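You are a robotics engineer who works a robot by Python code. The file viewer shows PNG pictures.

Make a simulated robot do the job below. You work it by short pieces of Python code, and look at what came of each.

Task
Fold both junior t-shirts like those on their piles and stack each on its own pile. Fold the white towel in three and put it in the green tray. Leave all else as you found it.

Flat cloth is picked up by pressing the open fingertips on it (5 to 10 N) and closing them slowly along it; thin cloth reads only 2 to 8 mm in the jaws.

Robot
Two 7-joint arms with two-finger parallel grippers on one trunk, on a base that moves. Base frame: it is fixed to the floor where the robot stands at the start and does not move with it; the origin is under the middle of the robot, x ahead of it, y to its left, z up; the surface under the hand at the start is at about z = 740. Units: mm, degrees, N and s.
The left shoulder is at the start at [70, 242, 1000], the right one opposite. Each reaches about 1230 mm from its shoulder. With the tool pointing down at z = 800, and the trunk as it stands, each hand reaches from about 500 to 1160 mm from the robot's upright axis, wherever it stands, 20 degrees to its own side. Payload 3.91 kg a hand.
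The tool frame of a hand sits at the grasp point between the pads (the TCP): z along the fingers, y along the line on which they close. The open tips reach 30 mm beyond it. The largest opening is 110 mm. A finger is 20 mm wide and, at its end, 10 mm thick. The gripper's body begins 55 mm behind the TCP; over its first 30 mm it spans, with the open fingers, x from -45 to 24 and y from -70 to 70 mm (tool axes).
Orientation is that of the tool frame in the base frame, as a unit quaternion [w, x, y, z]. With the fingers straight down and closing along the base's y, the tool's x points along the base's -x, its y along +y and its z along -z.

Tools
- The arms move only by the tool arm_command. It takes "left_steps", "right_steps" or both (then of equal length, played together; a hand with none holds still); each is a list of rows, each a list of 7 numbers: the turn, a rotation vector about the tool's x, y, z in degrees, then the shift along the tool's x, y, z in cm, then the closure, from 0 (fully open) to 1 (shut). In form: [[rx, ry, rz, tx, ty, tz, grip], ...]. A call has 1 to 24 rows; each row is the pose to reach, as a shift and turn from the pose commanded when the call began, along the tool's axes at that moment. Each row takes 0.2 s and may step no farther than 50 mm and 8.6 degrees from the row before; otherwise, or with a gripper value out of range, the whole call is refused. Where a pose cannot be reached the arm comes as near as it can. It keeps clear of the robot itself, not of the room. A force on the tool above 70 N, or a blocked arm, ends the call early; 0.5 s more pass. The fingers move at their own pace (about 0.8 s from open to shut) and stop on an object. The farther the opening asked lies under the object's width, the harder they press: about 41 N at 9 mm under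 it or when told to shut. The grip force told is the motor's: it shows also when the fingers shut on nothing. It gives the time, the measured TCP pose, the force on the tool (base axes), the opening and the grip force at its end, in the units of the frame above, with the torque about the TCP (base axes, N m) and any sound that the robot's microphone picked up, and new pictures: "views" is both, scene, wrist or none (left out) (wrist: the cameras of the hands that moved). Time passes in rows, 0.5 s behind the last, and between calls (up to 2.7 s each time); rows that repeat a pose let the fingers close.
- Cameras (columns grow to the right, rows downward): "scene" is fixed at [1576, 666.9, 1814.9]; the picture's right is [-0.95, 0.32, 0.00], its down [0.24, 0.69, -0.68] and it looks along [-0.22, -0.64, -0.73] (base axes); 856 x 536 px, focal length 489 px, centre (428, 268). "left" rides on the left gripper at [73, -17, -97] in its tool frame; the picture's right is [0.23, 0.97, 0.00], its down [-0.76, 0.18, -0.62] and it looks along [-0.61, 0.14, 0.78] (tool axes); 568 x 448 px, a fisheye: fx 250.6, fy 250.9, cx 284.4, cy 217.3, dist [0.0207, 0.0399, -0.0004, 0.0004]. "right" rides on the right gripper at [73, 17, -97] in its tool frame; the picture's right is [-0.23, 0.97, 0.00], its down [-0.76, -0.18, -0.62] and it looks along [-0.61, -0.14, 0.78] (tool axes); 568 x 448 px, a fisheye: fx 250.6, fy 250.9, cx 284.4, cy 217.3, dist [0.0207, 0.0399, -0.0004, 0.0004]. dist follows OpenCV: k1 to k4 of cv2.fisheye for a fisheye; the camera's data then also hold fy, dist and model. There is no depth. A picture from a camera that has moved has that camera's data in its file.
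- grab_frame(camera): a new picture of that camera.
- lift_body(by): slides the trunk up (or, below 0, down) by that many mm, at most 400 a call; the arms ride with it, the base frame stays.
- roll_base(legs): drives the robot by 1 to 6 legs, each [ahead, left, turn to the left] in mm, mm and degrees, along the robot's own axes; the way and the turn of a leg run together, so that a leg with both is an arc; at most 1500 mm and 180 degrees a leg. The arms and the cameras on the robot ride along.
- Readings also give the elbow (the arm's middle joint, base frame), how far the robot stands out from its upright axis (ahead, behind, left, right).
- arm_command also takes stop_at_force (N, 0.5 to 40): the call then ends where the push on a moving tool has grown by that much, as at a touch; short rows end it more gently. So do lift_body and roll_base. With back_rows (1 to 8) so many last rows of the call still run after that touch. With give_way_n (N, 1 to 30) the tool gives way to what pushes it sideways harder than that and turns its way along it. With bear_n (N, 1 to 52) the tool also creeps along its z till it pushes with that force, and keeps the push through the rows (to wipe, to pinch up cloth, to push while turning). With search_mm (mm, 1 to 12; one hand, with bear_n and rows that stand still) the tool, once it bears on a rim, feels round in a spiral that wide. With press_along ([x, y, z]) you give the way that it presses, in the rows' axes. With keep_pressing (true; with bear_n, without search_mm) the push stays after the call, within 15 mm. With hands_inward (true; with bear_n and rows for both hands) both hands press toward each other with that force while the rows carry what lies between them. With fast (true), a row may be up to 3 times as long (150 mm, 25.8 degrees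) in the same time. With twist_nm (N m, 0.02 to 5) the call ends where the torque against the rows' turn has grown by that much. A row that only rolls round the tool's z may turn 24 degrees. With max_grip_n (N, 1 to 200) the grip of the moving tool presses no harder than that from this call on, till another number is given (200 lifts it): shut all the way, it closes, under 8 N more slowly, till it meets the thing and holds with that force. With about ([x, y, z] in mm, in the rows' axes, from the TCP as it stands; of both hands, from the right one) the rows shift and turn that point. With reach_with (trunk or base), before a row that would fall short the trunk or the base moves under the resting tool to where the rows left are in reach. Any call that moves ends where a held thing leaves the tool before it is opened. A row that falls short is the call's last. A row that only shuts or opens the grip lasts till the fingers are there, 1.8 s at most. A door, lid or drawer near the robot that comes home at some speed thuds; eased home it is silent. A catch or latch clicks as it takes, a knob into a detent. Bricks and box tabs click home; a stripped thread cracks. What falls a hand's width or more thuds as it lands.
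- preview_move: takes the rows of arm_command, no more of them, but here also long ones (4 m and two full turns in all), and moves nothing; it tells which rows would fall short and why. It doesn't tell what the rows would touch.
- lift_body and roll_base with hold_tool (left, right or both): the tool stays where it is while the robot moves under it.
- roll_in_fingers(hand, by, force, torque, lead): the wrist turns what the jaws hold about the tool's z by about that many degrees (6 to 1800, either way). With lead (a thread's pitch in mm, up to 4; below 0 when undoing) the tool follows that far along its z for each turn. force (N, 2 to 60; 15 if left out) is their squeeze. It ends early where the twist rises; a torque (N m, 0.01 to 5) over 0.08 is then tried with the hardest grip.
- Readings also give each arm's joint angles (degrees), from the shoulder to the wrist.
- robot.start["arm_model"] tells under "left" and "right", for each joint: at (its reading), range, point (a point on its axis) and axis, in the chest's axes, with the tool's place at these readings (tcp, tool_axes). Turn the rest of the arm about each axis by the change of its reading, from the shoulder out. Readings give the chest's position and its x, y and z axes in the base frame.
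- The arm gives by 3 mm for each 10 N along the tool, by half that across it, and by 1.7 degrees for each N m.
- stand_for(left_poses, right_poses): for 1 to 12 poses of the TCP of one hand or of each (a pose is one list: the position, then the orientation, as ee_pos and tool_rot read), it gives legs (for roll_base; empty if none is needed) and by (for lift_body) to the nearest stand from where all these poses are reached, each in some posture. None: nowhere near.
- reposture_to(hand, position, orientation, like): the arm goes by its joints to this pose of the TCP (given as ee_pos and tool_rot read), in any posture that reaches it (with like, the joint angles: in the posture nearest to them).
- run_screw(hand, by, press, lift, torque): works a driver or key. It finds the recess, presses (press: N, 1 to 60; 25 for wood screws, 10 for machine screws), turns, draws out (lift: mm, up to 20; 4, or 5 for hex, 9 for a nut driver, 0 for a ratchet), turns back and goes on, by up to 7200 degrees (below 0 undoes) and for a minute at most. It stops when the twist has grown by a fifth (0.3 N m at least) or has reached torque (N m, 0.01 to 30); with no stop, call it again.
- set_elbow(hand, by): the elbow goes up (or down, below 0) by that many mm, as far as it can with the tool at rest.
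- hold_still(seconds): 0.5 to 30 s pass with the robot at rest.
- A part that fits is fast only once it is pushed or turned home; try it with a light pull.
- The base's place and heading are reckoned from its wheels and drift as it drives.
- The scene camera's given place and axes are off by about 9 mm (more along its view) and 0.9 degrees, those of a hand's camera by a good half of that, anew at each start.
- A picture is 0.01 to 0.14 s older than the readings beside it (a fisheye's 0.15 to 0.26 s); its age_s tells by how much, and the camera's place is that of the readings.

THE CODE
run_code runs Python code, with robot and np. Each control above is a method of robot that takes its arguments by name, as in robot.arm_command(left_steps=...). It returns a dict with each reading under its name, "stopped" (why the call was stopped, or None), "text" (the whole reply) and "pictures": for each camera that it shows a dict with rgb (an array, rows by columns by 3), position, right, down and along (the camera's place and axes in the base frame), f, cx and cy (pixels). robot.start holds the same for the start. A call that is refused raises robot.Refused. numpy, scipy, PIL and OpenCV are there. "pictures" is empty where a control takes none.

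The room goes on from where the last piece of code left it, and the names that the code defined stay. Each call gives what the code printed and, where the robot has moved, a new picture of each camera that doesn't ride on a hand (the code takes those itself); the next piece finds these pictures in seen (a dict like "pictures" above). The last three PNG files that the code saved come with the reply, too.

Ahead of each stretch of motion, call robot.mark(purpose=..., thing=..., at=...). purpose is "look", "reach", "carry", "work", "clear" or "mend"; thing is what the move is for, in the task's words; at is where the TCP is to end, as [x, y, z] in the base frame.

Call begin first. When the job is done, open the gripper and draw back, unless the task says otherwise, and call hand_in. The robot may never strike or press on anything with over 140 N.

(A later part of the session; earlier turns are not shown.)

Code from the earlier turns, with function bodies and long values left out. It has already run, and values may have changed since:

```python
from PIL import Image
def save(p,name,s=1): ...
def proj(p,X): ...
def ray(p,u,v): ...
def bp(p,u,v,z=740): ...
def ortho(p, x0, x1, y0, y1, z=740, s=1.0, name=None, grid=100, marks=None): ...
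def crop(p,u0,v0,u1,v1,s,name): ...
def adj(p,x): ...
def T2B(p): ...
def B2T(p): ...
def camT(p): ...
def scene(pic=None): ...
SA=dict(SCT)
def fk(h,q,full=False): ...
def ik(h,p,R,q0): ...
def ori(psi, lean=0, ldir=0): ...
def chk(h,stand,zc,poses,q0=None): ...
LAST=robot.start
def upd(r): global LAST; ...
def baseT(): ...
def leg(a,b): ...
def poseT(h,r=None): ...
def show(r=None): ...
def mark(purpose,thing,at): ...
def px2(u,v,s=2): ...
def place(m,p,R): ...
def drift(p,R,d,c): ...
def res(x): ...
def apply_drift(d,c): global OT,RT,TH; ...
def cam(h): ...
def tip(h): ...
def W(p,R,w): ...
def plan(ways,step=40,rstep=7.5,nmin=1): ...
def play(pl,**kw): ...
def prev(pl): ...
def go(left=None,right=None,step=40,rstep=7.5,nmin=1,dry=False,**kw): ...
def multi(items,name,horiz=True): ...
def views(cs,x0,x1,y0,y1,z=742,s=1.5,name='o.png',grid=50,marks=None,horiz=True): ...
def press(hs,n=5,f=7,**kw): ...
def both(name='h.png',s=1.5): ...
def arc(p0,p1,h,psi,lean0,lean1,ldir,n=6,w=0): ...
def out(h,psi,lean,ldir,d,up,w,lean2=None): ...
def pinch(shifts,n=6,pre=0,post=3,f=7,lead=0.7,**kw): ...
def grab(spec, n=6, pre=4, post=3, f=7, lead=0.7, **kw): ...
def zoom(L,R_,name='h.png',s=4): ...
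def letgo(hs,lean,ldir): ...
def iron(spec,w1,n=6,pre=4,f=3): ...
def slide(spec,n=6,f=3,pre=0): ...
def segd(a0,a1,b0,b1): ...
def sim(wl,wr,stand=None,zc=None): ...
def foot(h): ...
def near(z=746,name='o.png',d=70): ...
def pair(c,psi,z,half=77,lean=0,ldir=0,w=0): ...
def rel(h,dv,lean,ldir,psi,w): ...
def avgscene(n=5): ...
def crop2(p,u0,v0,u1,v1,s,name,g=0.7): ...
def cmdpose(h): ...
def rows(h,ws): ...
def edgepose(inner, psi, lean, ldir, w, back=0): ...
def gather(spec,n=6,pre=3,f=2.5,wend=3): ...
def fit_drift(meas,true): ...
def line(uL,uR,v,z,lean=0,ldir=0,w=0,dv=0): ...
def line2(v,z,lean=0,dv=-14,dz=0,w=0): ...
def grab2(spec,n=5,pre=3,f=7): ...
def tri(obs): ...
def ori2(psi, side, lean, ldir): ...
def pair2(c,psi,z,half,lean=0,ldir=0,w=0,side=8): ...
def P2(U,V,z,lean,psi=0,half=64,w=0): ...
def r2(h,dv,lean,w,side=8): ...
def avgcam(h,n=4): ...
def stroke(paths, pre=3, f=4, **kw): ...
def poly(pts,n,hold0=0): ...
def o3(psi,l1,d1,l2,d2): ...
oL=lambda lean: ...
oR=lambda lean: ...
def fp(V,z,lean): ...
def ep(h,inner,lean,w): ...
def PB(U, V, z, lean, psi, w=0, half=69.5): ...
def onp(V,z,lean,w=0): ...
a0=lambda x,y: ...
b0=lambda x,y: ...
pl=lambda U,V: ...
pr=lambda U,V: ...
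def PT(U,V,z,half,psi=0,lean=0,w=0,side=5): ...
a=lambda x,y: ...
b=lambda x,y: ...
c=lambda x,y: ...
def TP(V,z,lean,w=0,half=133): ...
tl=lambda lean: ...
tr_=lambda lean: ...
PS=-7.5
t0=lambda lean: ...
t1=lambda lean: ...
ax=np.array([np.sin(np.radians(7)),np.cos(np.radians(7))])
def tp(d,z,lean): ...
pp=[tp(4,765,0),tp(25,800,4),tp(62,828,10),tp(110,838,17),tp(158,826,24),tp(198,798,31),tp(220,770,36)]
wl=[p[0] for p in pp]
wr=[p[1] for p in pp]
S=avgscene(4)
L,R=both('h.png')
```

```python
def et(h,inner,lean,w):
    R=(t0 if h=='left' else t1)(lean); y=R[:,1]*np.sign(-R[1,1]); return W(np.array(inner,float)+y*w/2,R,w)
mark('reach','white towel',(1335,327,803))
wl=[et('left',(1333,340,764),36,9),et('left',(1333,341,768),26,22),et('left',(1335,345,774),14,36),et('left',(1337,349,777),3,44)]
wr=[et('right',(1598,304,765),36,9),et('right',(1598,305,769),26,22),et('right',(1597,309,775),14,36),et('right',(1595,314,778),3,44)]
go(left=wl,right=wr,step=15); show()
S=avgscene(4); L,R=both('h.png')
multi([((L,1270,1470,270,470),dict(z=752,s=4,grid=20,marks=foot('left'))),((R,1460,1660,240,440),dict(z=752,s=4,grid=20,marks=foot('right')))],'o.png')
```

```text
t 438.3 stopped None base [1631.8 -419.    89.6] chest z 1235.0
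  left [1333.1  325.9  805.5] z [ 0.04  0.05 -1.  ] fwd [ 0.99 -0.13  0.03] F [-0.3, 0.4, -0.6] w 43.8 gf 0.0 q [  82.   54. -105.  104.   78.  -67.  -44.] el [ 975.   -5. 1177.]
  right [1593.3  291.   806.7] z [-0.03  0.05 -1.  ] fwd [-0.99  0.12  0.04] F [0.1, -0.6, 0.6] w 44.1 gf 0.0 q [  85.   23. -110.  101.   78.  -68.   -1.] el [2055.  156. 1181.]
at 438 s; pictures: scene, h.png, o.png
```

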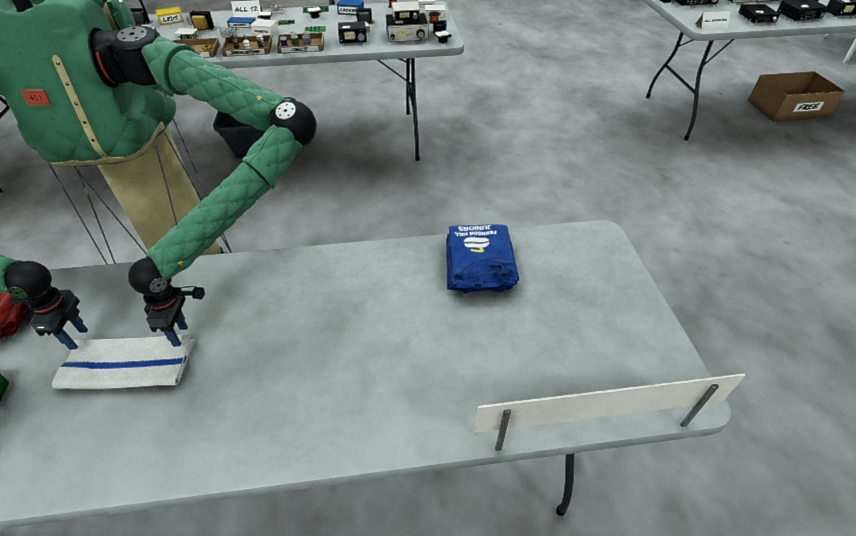

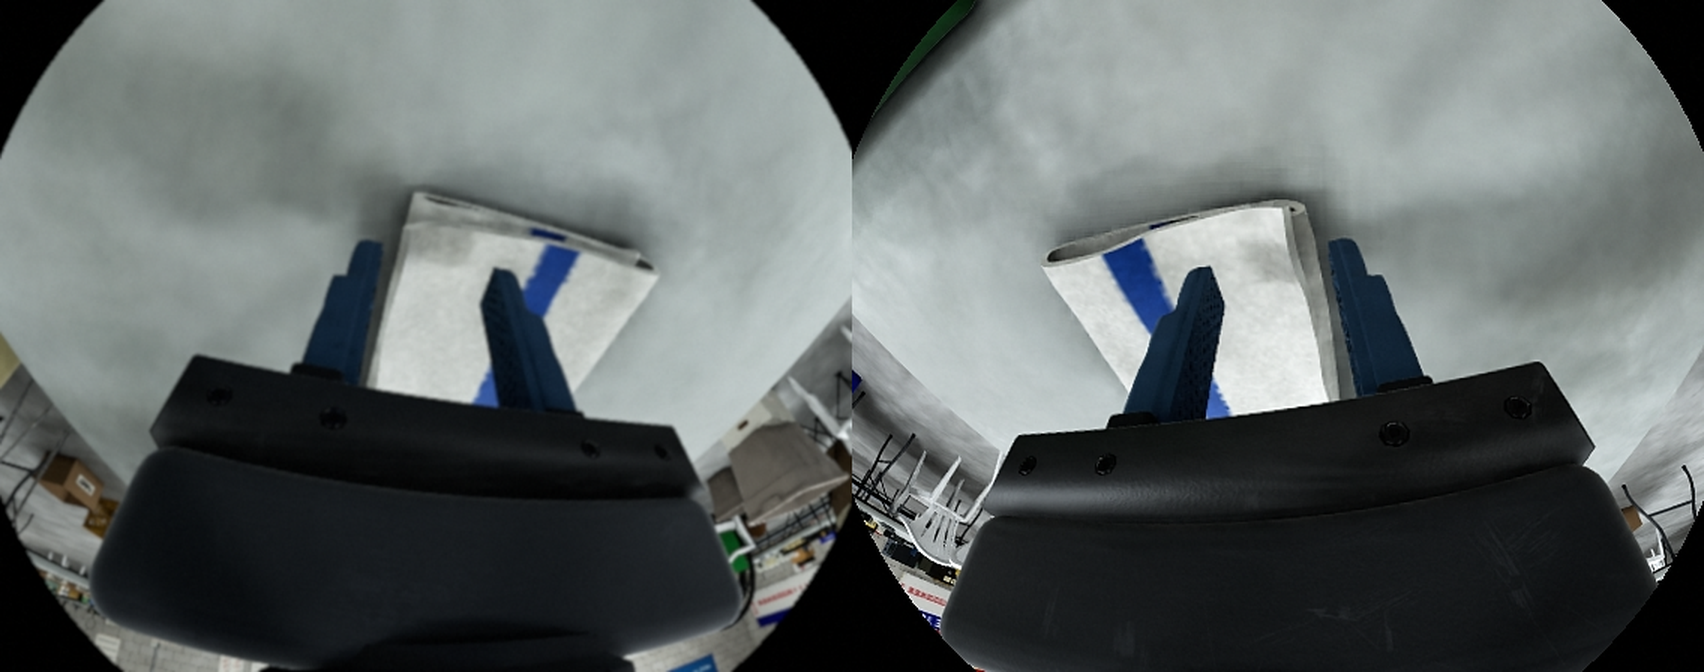

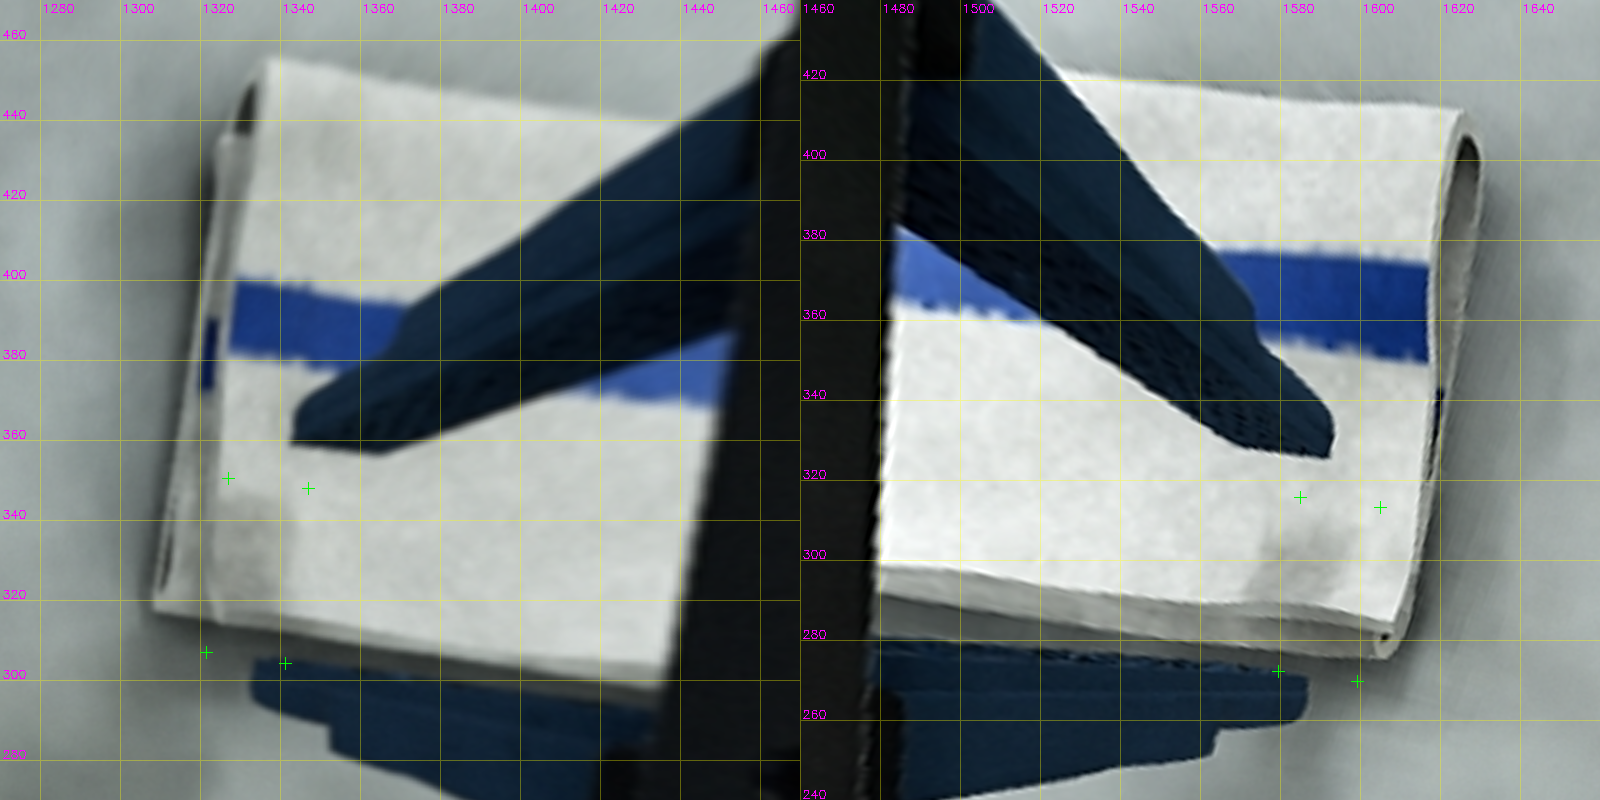

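```python
go(left=[et('left',(1362,346,772),3,42),et('left',(1362,346,751),3,42)],right=[et('right',(1570,319,773),3,42),et('right',(1570,319,751),3,42)],step=25)
grab2({'left':(2,17),'right':(2,17)},n=5,pre=3,f=8); show()
tL,tR=tip('left'),tip('right'); print(tL,tR,np.linalg.norm(tL-tR))
mark('carry','white towel',(1364,360,830))
go(left=[W(tL+[1,8,45],t0(3),0)],right=[W(tR+[1,8,45],t1(3),0)],step=25); show()
L,R=both('h.png')
```

```text
t 441.4 stopped None base [1631.8 -419.    89.6] chest z 1236.5
  left [1360.6  340.9  777.3] z [ 0.04  0.05 -1.  ] fwd [ 0.99 -0.13  0.04] F [-1.0, -1.8, 7.8] w 9.4 gf 39.9 q [  80.   50. -105.  101.   77.  -65.  -43.] el [1001.   21. 1161.]
  right [1569.5  312.6  778.6] z [-0.03  0.06 -1.  ] fwd [-0.99  0.12  0.04] F [-1.9, -1.9, 8.0] w 7.3 gf 21.7 q [  83.   19. -109.   95.   77.  -67.   -3.] el [2025.  163. 1158.]
[1361.88237781  342.51794728  747.37225535] [1568.65141846  314.51636789  748.67156261] 208.66052050367125
t 442.4 stopped None base [1631.9 -419.    89.6] chest z 1235.9
  left [1361.2  349.4  821.2] z [ 0.03  0.05 -1.  ] fwd [ 0.99 -0.14  0.03] F [0.3, 0.4, -0.8] w 9.1 gf 38.3 q [  82.   51. -103.  102.   79.  -69.  -44.] el [ 997.   21. 1179.]
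  right [1570.1  321.1  823. ] z [-0.02  0.05 -1.  ] fwd [-0.99  0.13  0.03] F [-0.6, 0.1, 0.3] w 6.6 gf 19.4 q [  86.   20. -108.   96.   80.  -69.   -3.] el [2029.  165. 1185.]
at 443 s; pictures: scene, h.png
```

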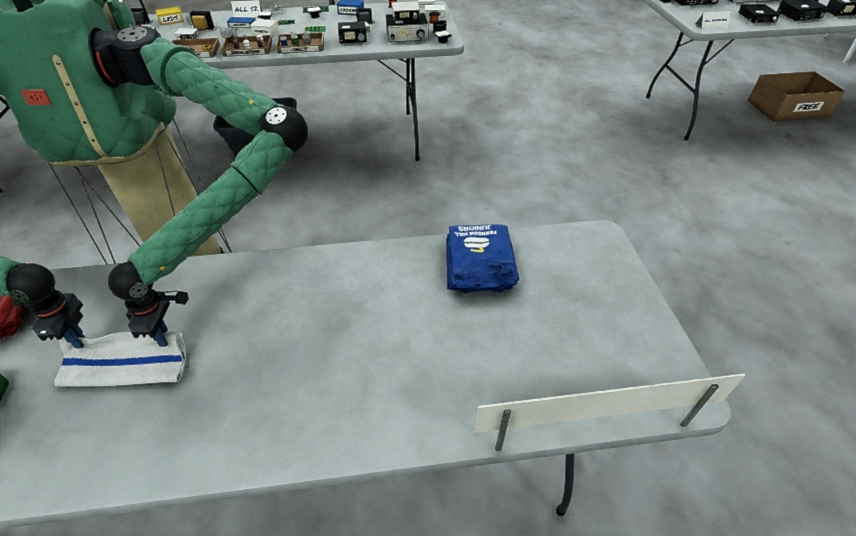

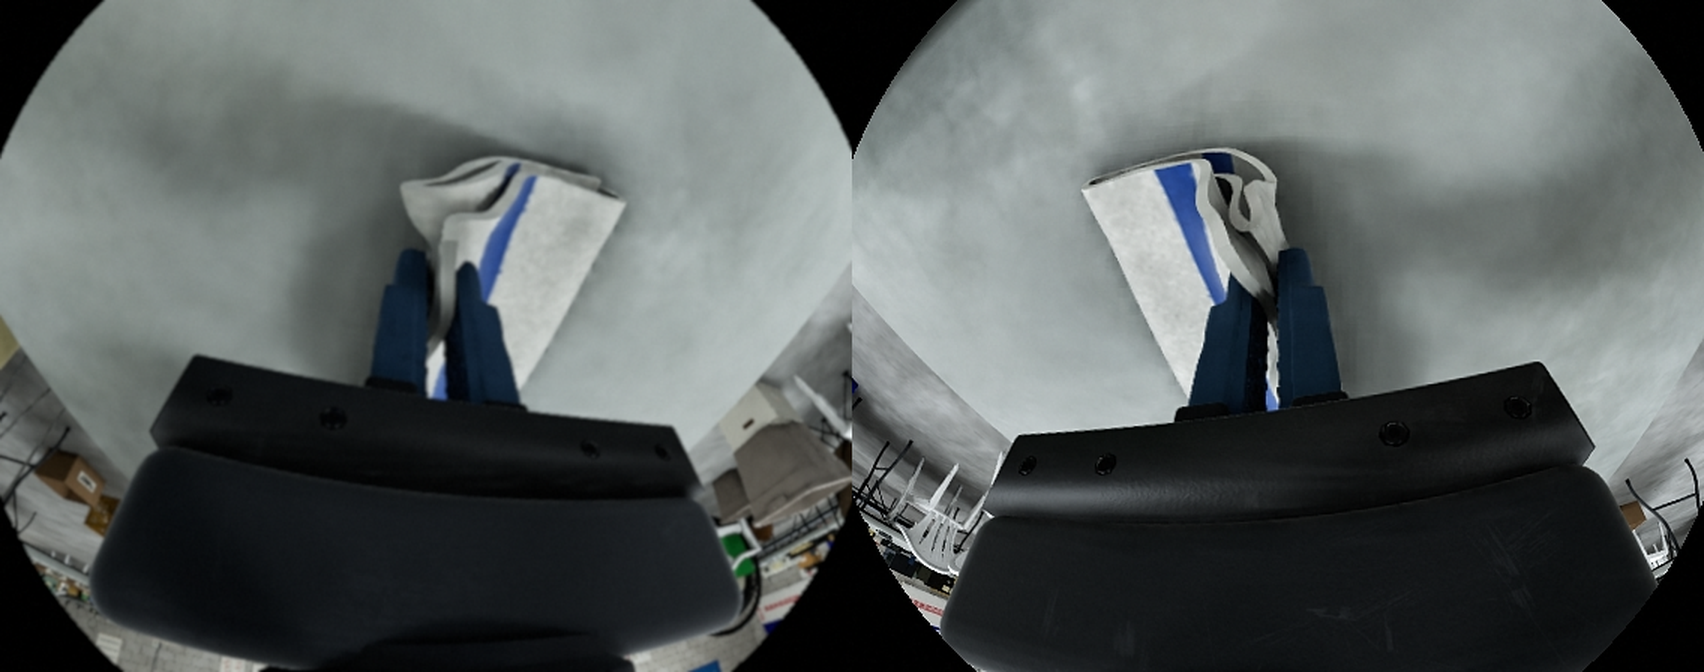

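```python
def TQ(U,V,z,psi,lean,w=0,half=104.3): return PT(U,V,z,half,psi,lean,w,side=2)
pp=[TQ(1472,362,870,-7.5,3),TQ(1530,410,945,-6,3),TQ(1740,480,955,-4,4),TQ(1930,500,945,-2,5)]
wl=[p[0] for p in pp]; wr=[p[1] for p in pp]; sim(wl,wr); go(left=wl,right=wr,step=35,dry=True)
mark('carry','white towel',(1826,503,975))
go(left=wl,right=wr,step=35); show()
L=avgcam('left',2); R=avgcam('right',2); both('h.png'); views([L,R],1700,2180,320,680,z=797,s=1.8,name='o.png',grid=50)
```

```text
l [1369.  376.  870.] e0 q[  86   50 -101  100   85  -73  -46] elz1207 r [1575.  348.  870.] e0 q[  89   20 -105   94   85  -73   -8] elz1221 gap 224
 l [1426.  421.  945.] e0 q[ 90  43 -98  94  89 -78 -44] elz1235 r [1634.  399.  945.] e0 q[  93   25 -102   92   90  -76  -18] elz1257 gap 224
 l [1636.  487.  955.] e0 q[ 90  21 -97  78  90 -79 -37] elz1234 r [1844.  473.  955.] e0 q[  93   38 -102   86   92  -76  -39] elz1257 gap 224
 l [1826.  504.  945.] e0 q[ 88   2 -97  60  89 -79 -33] elz1220 r [2034.  496.  945.] e0 q[  92   48 -102   79   93  -75  -58] elz1247 gap 224
18 rows; every row is in reach
t 447.5 stopped None base [1631.9 -419.    89.6] chest z 1236.7
  left [1824.4  502.1  975.9] z [ 0.04  0.08 -1.  ] fwd [ 1.   -0.04  0.03] F [0.7, 0.2, -0.6] w 9.1 gf 38.6 q [ 90.   3. -97.  63.  90. -79. -31.] el [1401.  193. 1232.]
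  right [2036.4  494.5  974. ] z [-0.03  0.09 -1.  ] fwd [-1.    0.03  0.03] F [-0.8, -0.1, 0.4] w 6.6 gf 18.8 q [  94.   49. -103.   82.   92.  -75.  -56.] el [2264.   25. 1256.]
at 448 s; pictures: scene, h.png, o.png
```

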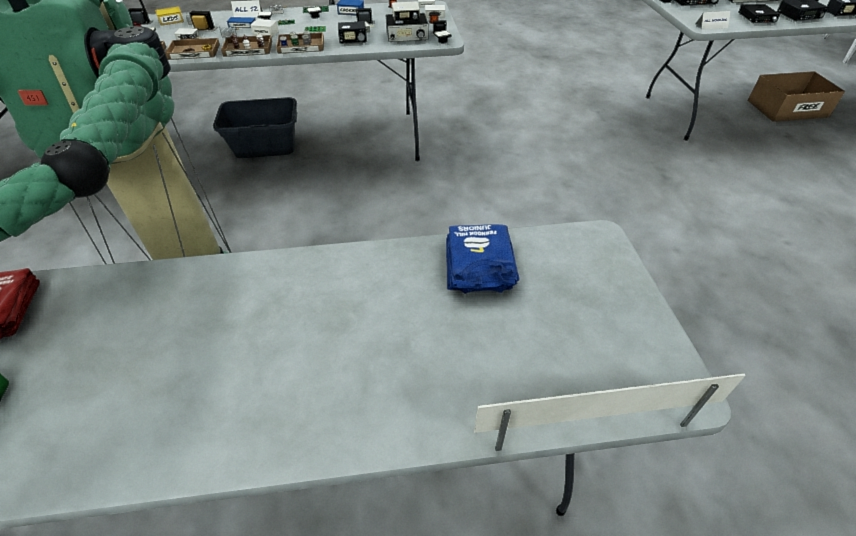

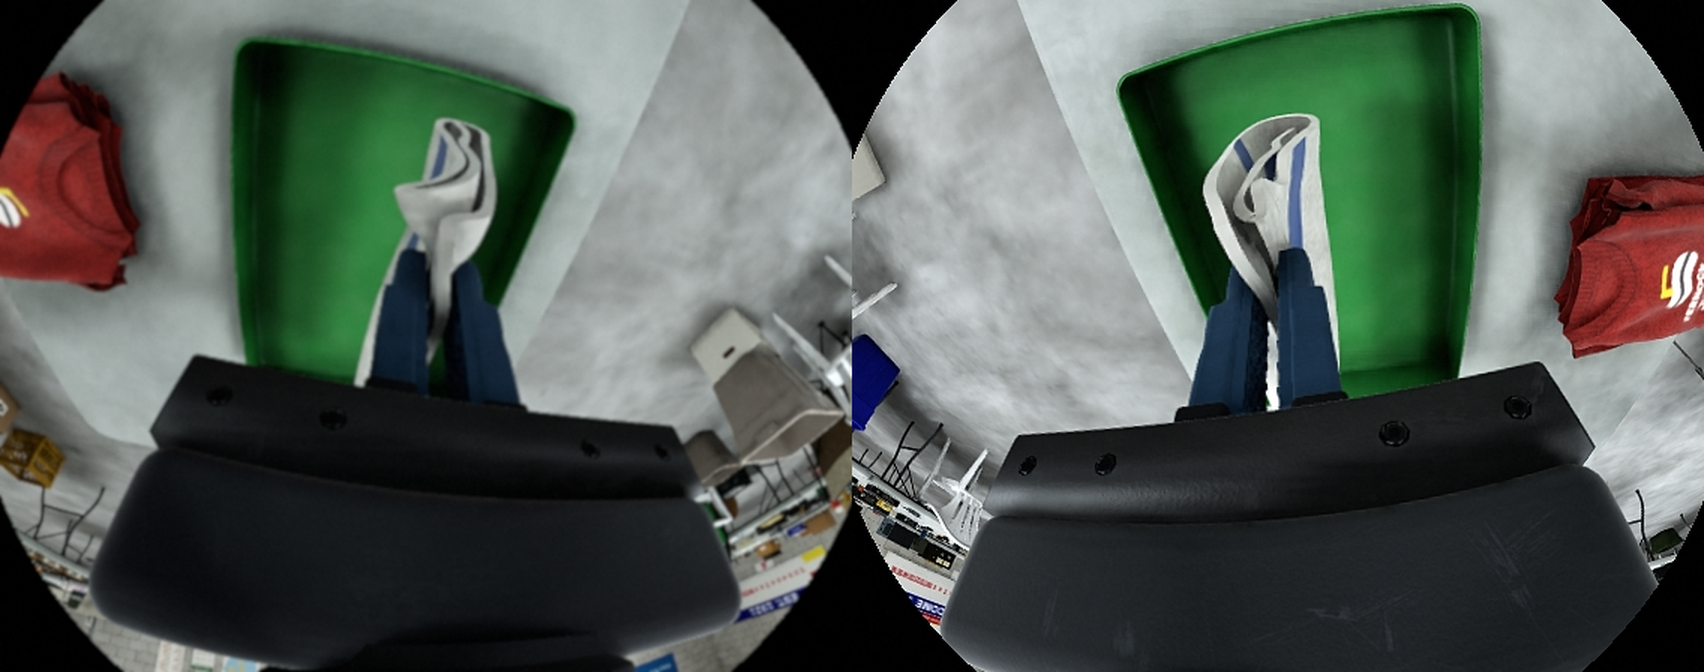

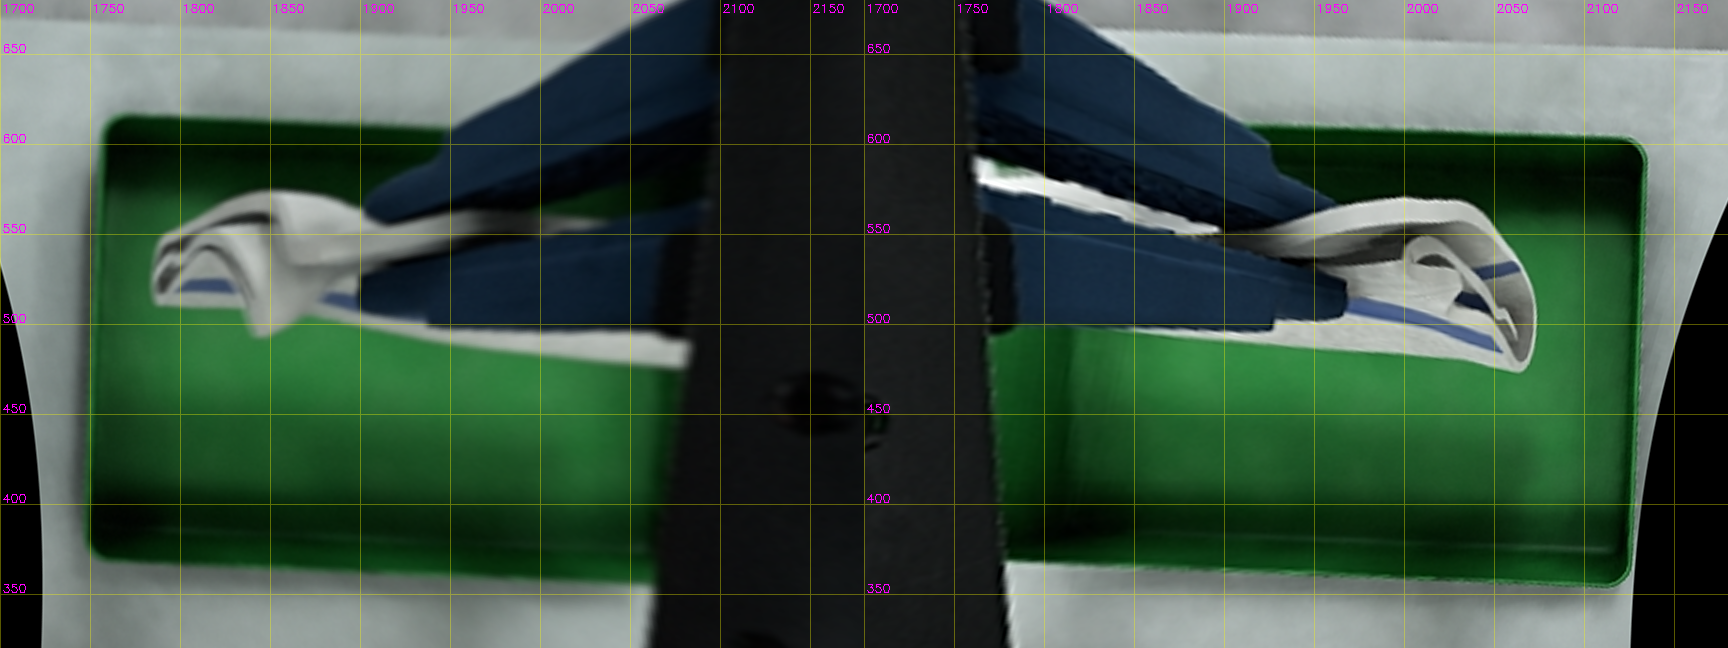

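```python
def TR(V,z,lean,w=0): return TQ(1943+0.04*(V-486),V,z,-2.3,lean,w)
pp=[TR(552,880,10),TR(542,845,13),TR(512,812,16),TR(478,780,19),TR(454,760,21)]
wl=[p[0] for p in pp]; wr=[p[1] for p in pp]; sim(wl,wr); go(left=wl,right=wr,step=22,dry=True)
mark('carry','white towel',(1838,447,788))
go(left=wl,right=wr,step=22); show()
L,R=both('h.png'); views([L,R],1700,2180,320,680,z=750,s=1.8,name='o.png',grid=50)
```

```text
l [1841.  556.  880.] e0 q[  84   -4 -100   47   86  -72  -39] elz1184 r [2050.  548.  880.] e0 q[  88   45 -103   71   91  -66  -61] elz1217 gap 224
 l [1841.  546.  845.] e0 q[  83   -3 -102   51   82  -68  -35] elz1170 r [2049.  538.  845.] e0 q[  86   46 -104   74   87  -61  -58] elz1203 gap 224
 l [1840.  516.  812.] e0 q[  82    0 -104   59   77  -64  -27] elz1160 r [2048.  508.  812.] e0 q[  84   49 -106   80   81  -56  -53] elz1193 gap 224
 l [1838.  482.  780.] e0 q[  81    2 -107   66   71  -62  -19] elz1150 r [2047.  474.  780.] e0 q[  82   52 -107   86   75  -51  -47] elz1182 gap 224
 l [1838.  458.  760.] e0 q[  81    3 -108   71   66  -61  -14] elz1143 r [2046.  450.  760.] e0 q[  81   54 -107   90   69  -49  -43] elz1175 gap 224
12 rows; every row is in reach
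t 452.3 stopped None base [1631.9 -419.    89.6] chest z 1238.8
  left [1836.9  447.5  788. ] z [ 0.05  0.36 -0.93] fwd [ 1.   -0.05  0.03] F [-0.3, 0.2, -0.5] w 9.1 gf 39.0 q [  82.    4. -109.   73.   66.  -61.  -12.] el [1392.  187. 1154.]
  right [2046.4  439.3  788.2] z [-0.03  0.36 -0.93] fwd [-1.    0.02  0.04] F [-0.3, 0.2, 0.6] w 6.6 gf 19.0 q [  82.   55. -107.   92.   68.  -49.  -42.] el [2300.  -21. 1179.]
at 452 s; pictures: scene, h.png, o.png
```

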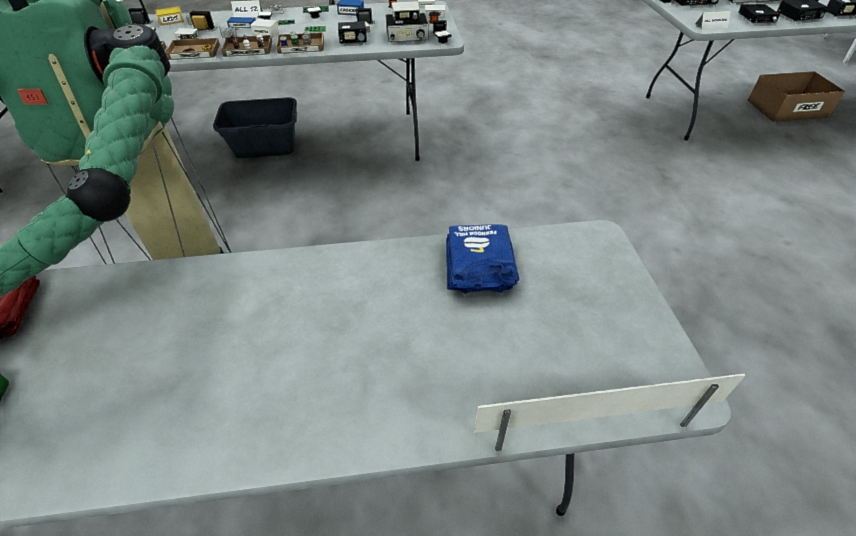

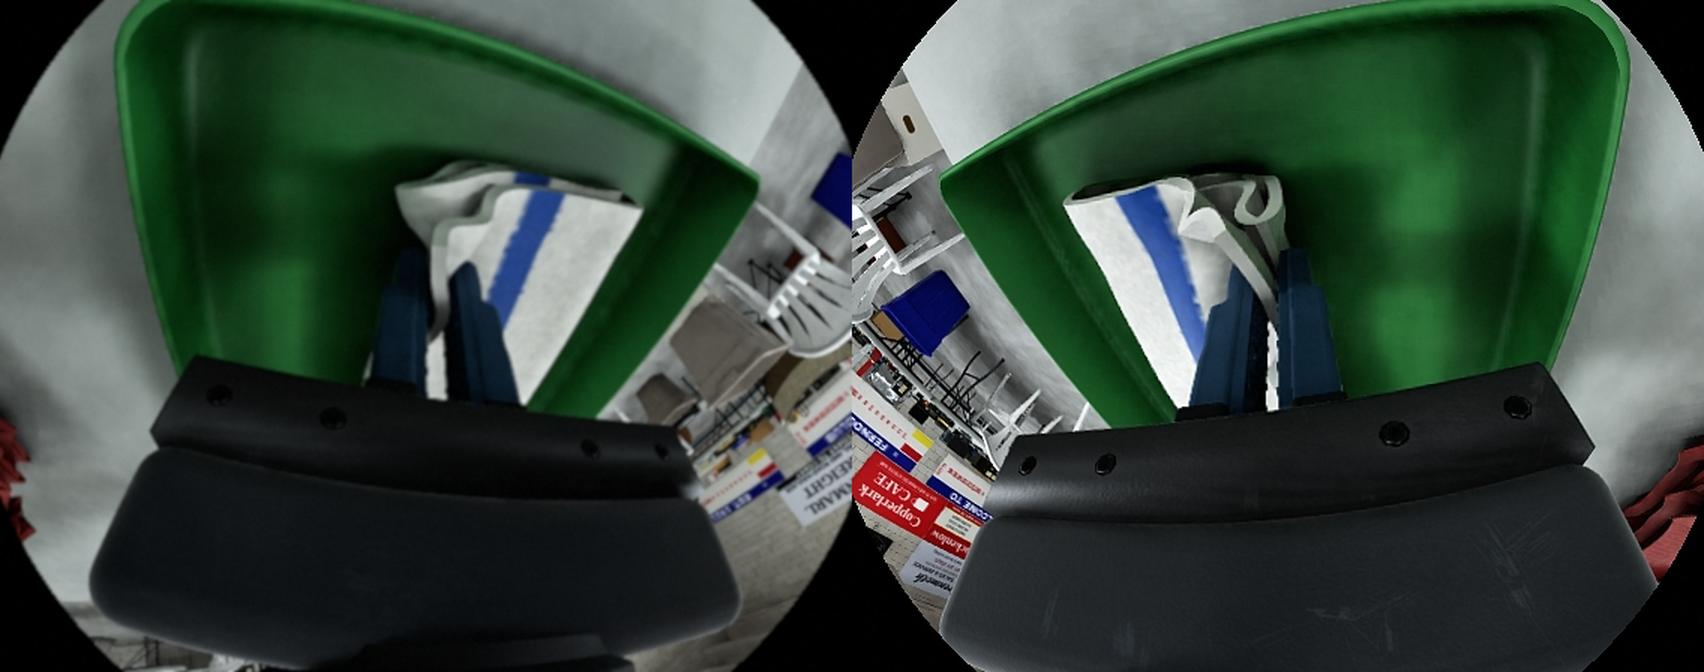

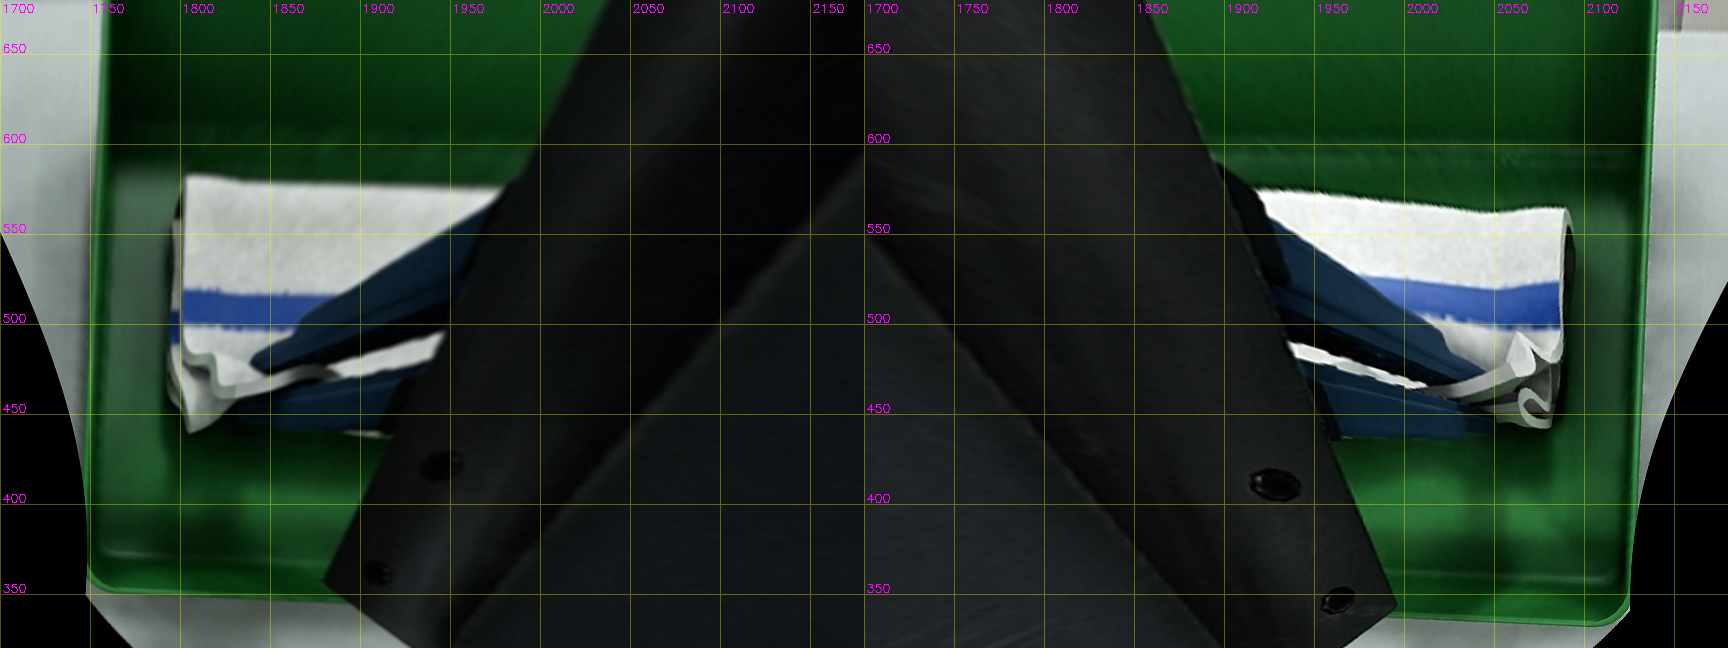

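```python
mark('clear','white towel',(1830,440,950))
pp=[TR(450,760,21,12),TR(442,762,18,28),TR(430,766,15,34),TR(414,772,12,30),TR(412,820,8,30),TQ(1942,440,920,-2.3,0,40,half=120)]
go(left=[p[0] for p in pp],right=[p[1] for p in pp],step=25); show()
L=avgcam('left',2); R=avgcam('right',2); both('h.png'); views([L,R],1700,2180,320,680,z=755,s=1.8,name='o.png',grid=50)
```

```text
t 455.1 stopped None base [1631.9 -419.    89.6] chest z 1236.2
  left [1821.  445.  950.] z [ 0.03 -0.   -1.  ] fwd [ 1.   -0.04  0.03] F [-0.3, 0.5, -0.4] w 40.2 gf 0.1 q [ 89.   6. -98.  71.  92. -80. -27.] el [1376.  193. 1221.]
  right [2060.8  435.1  949.6] z [-0.03  0.01 -1.  ] fwd [-1.    0.04  0.03] F [-0.3, -0.3, 0.6] w 39.5 gf 0.1 q [  93.   55. -104.   88.   93.  -77.  -55.] el [2297.  -12. 1246.]
at 455 s; pictures: scene, h.png, o.png
```

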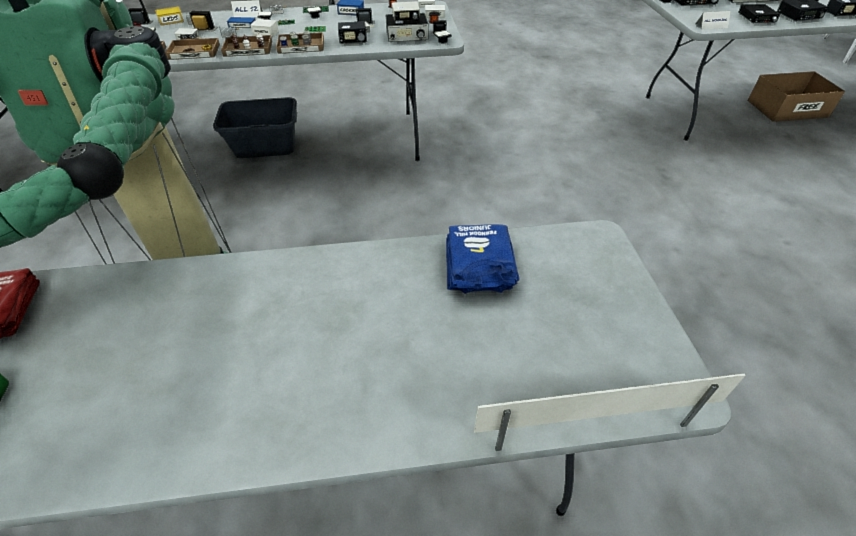

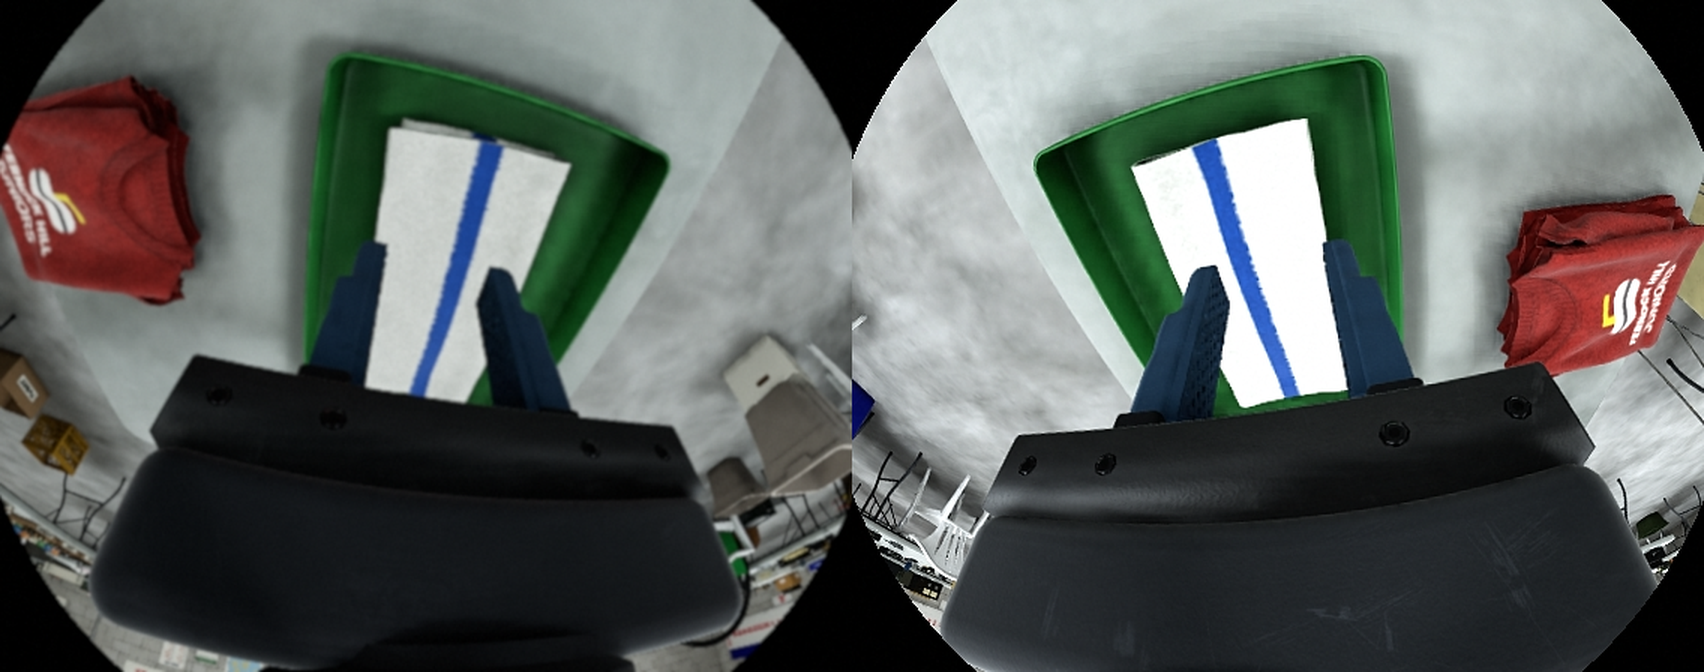

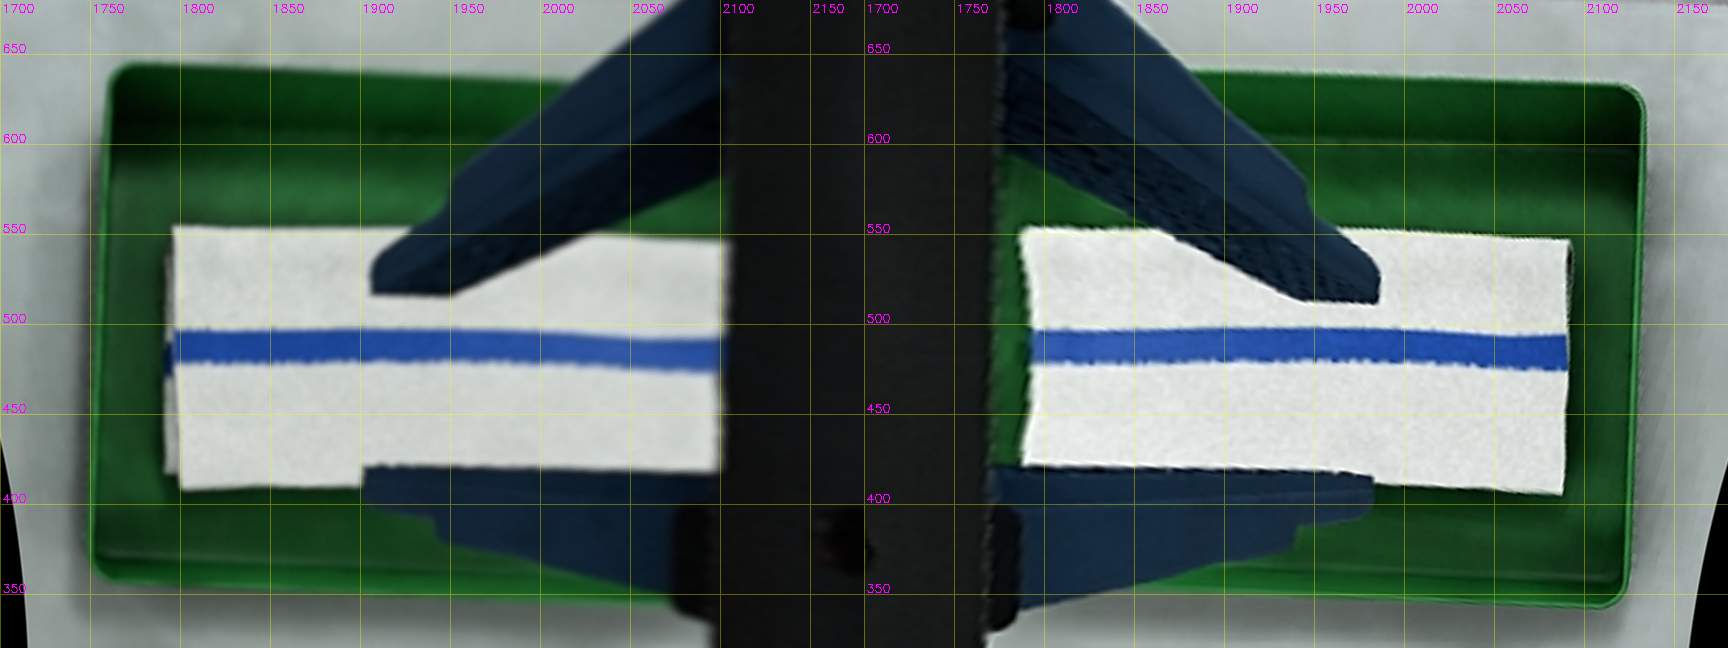

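```python
mark('clear','white towel',(1745,150,1030))
go(left=[W((1750,150,1000),ori(-2),100)],right=[W((2000,140,1000),ori(178),100)],step=40); show()
L=avgcam('left',4); R=avgcam('right',4); both('h.png'); views([L,R],1720,2040,-20,300,z=795,s=2.6,name='o.png',grid=20)
```

```text
t 457.9 stopped None base [1631.8 -419.    89.6] chest z 1234.6
  left [1749.5  149.  1030.7] z [ 0.   -0.01 -1.  ] fwd [ 1.   -0.03  0.  ] F [-0.2, 0.4, -0.3] w 100.1 gf 0.1 q [ 96.  19. -97. 118.  93. -82.   6.] el [1249.  172. 1288.]
  right [1999.6  138.9 1031. ] z [-0. -0. -1.] fwd [-1.    0.04  0.  ] F [-0.6, -0.5, 0.4] w 99.8 gf 0.2 q [ 101.   75. -103.  132.   90.  -86.  -32.] el [2389. -180. 1260.]
at 458 s; pictures: scene, h.png, o.png
```

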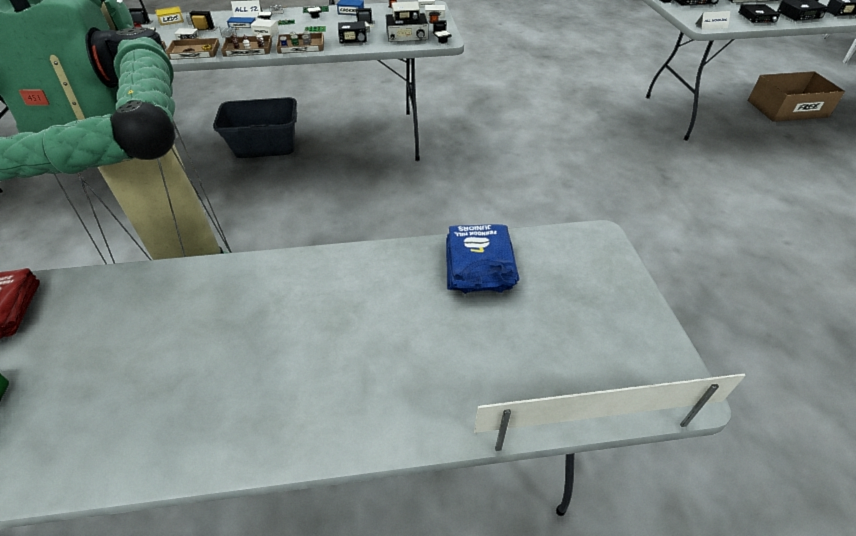

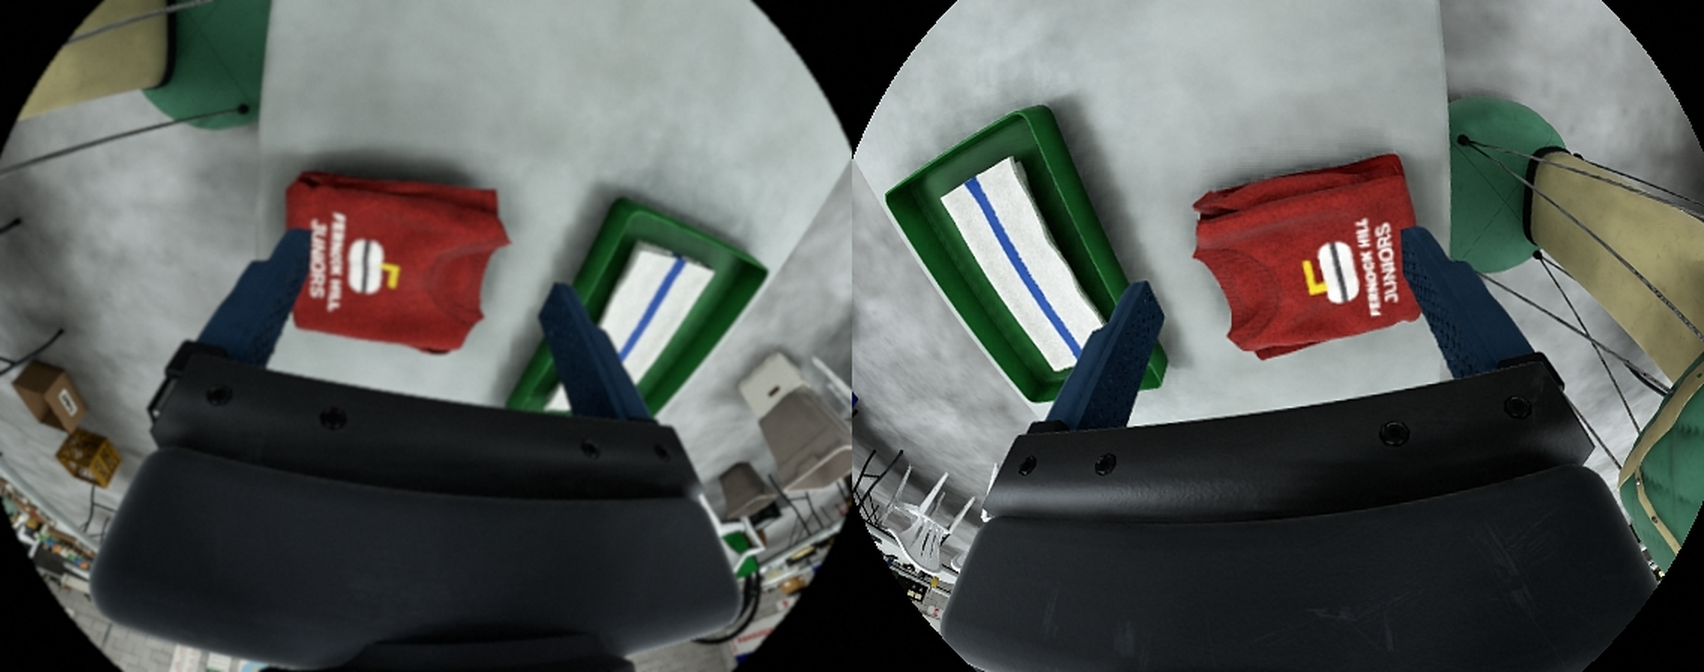

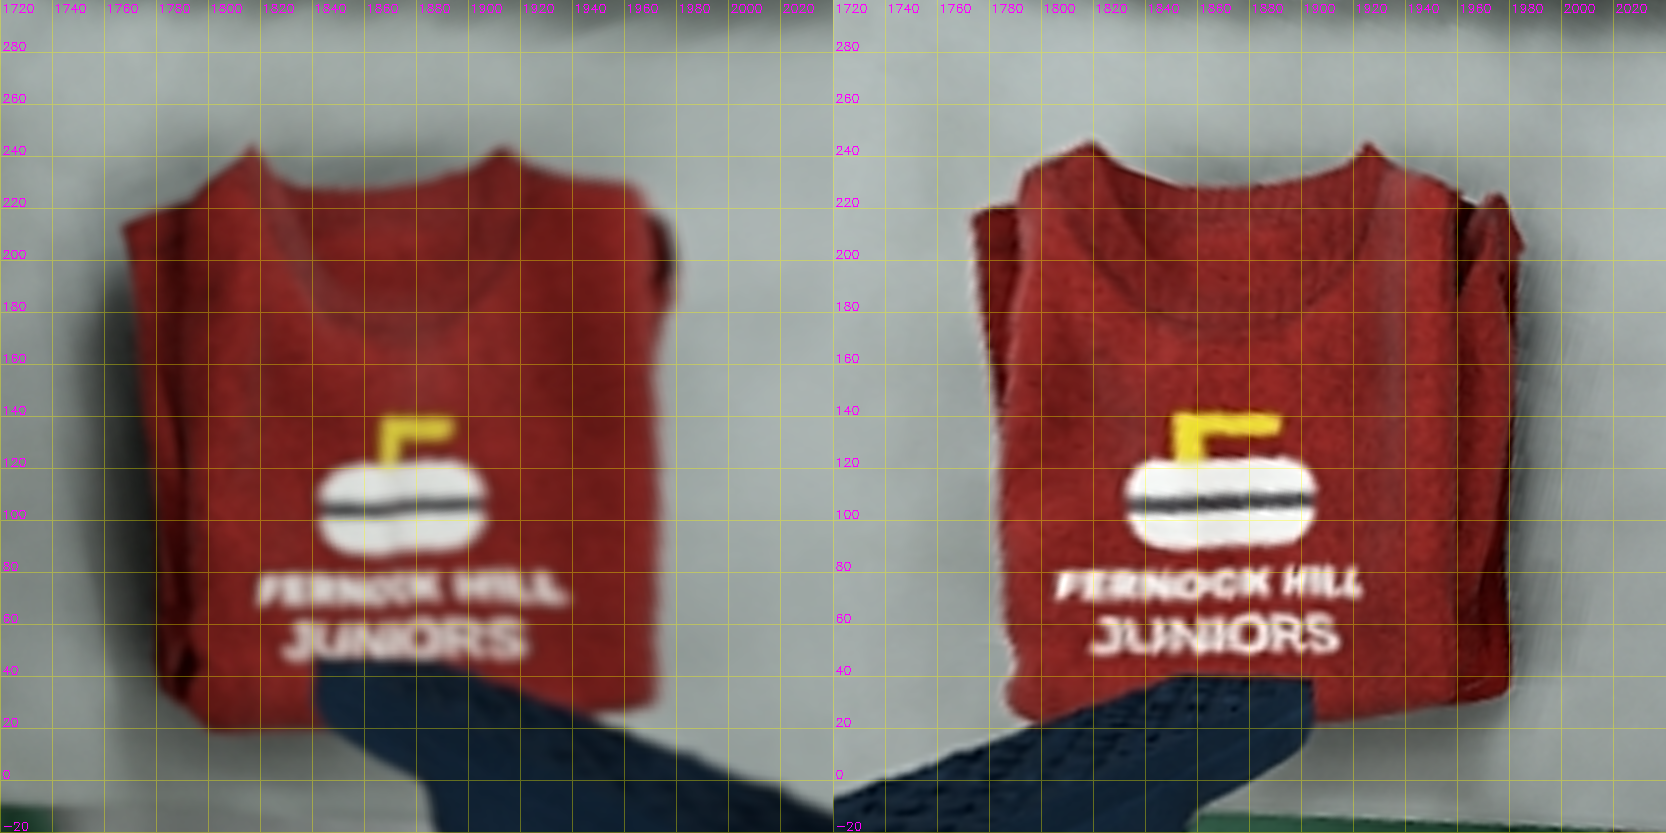

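```python
S=avgscene(6)
Image.fromarray(np.vstack([SA['rgb'],S['rgb']])).resize((1284,1608),Image.LANCZOS).save('cmp.png')
views([S],340,680,-10,330,z=800,s=2.5,name='o.png',grid=50)
```

```text
at 458 s; pictures: cmp.png, o.png
```

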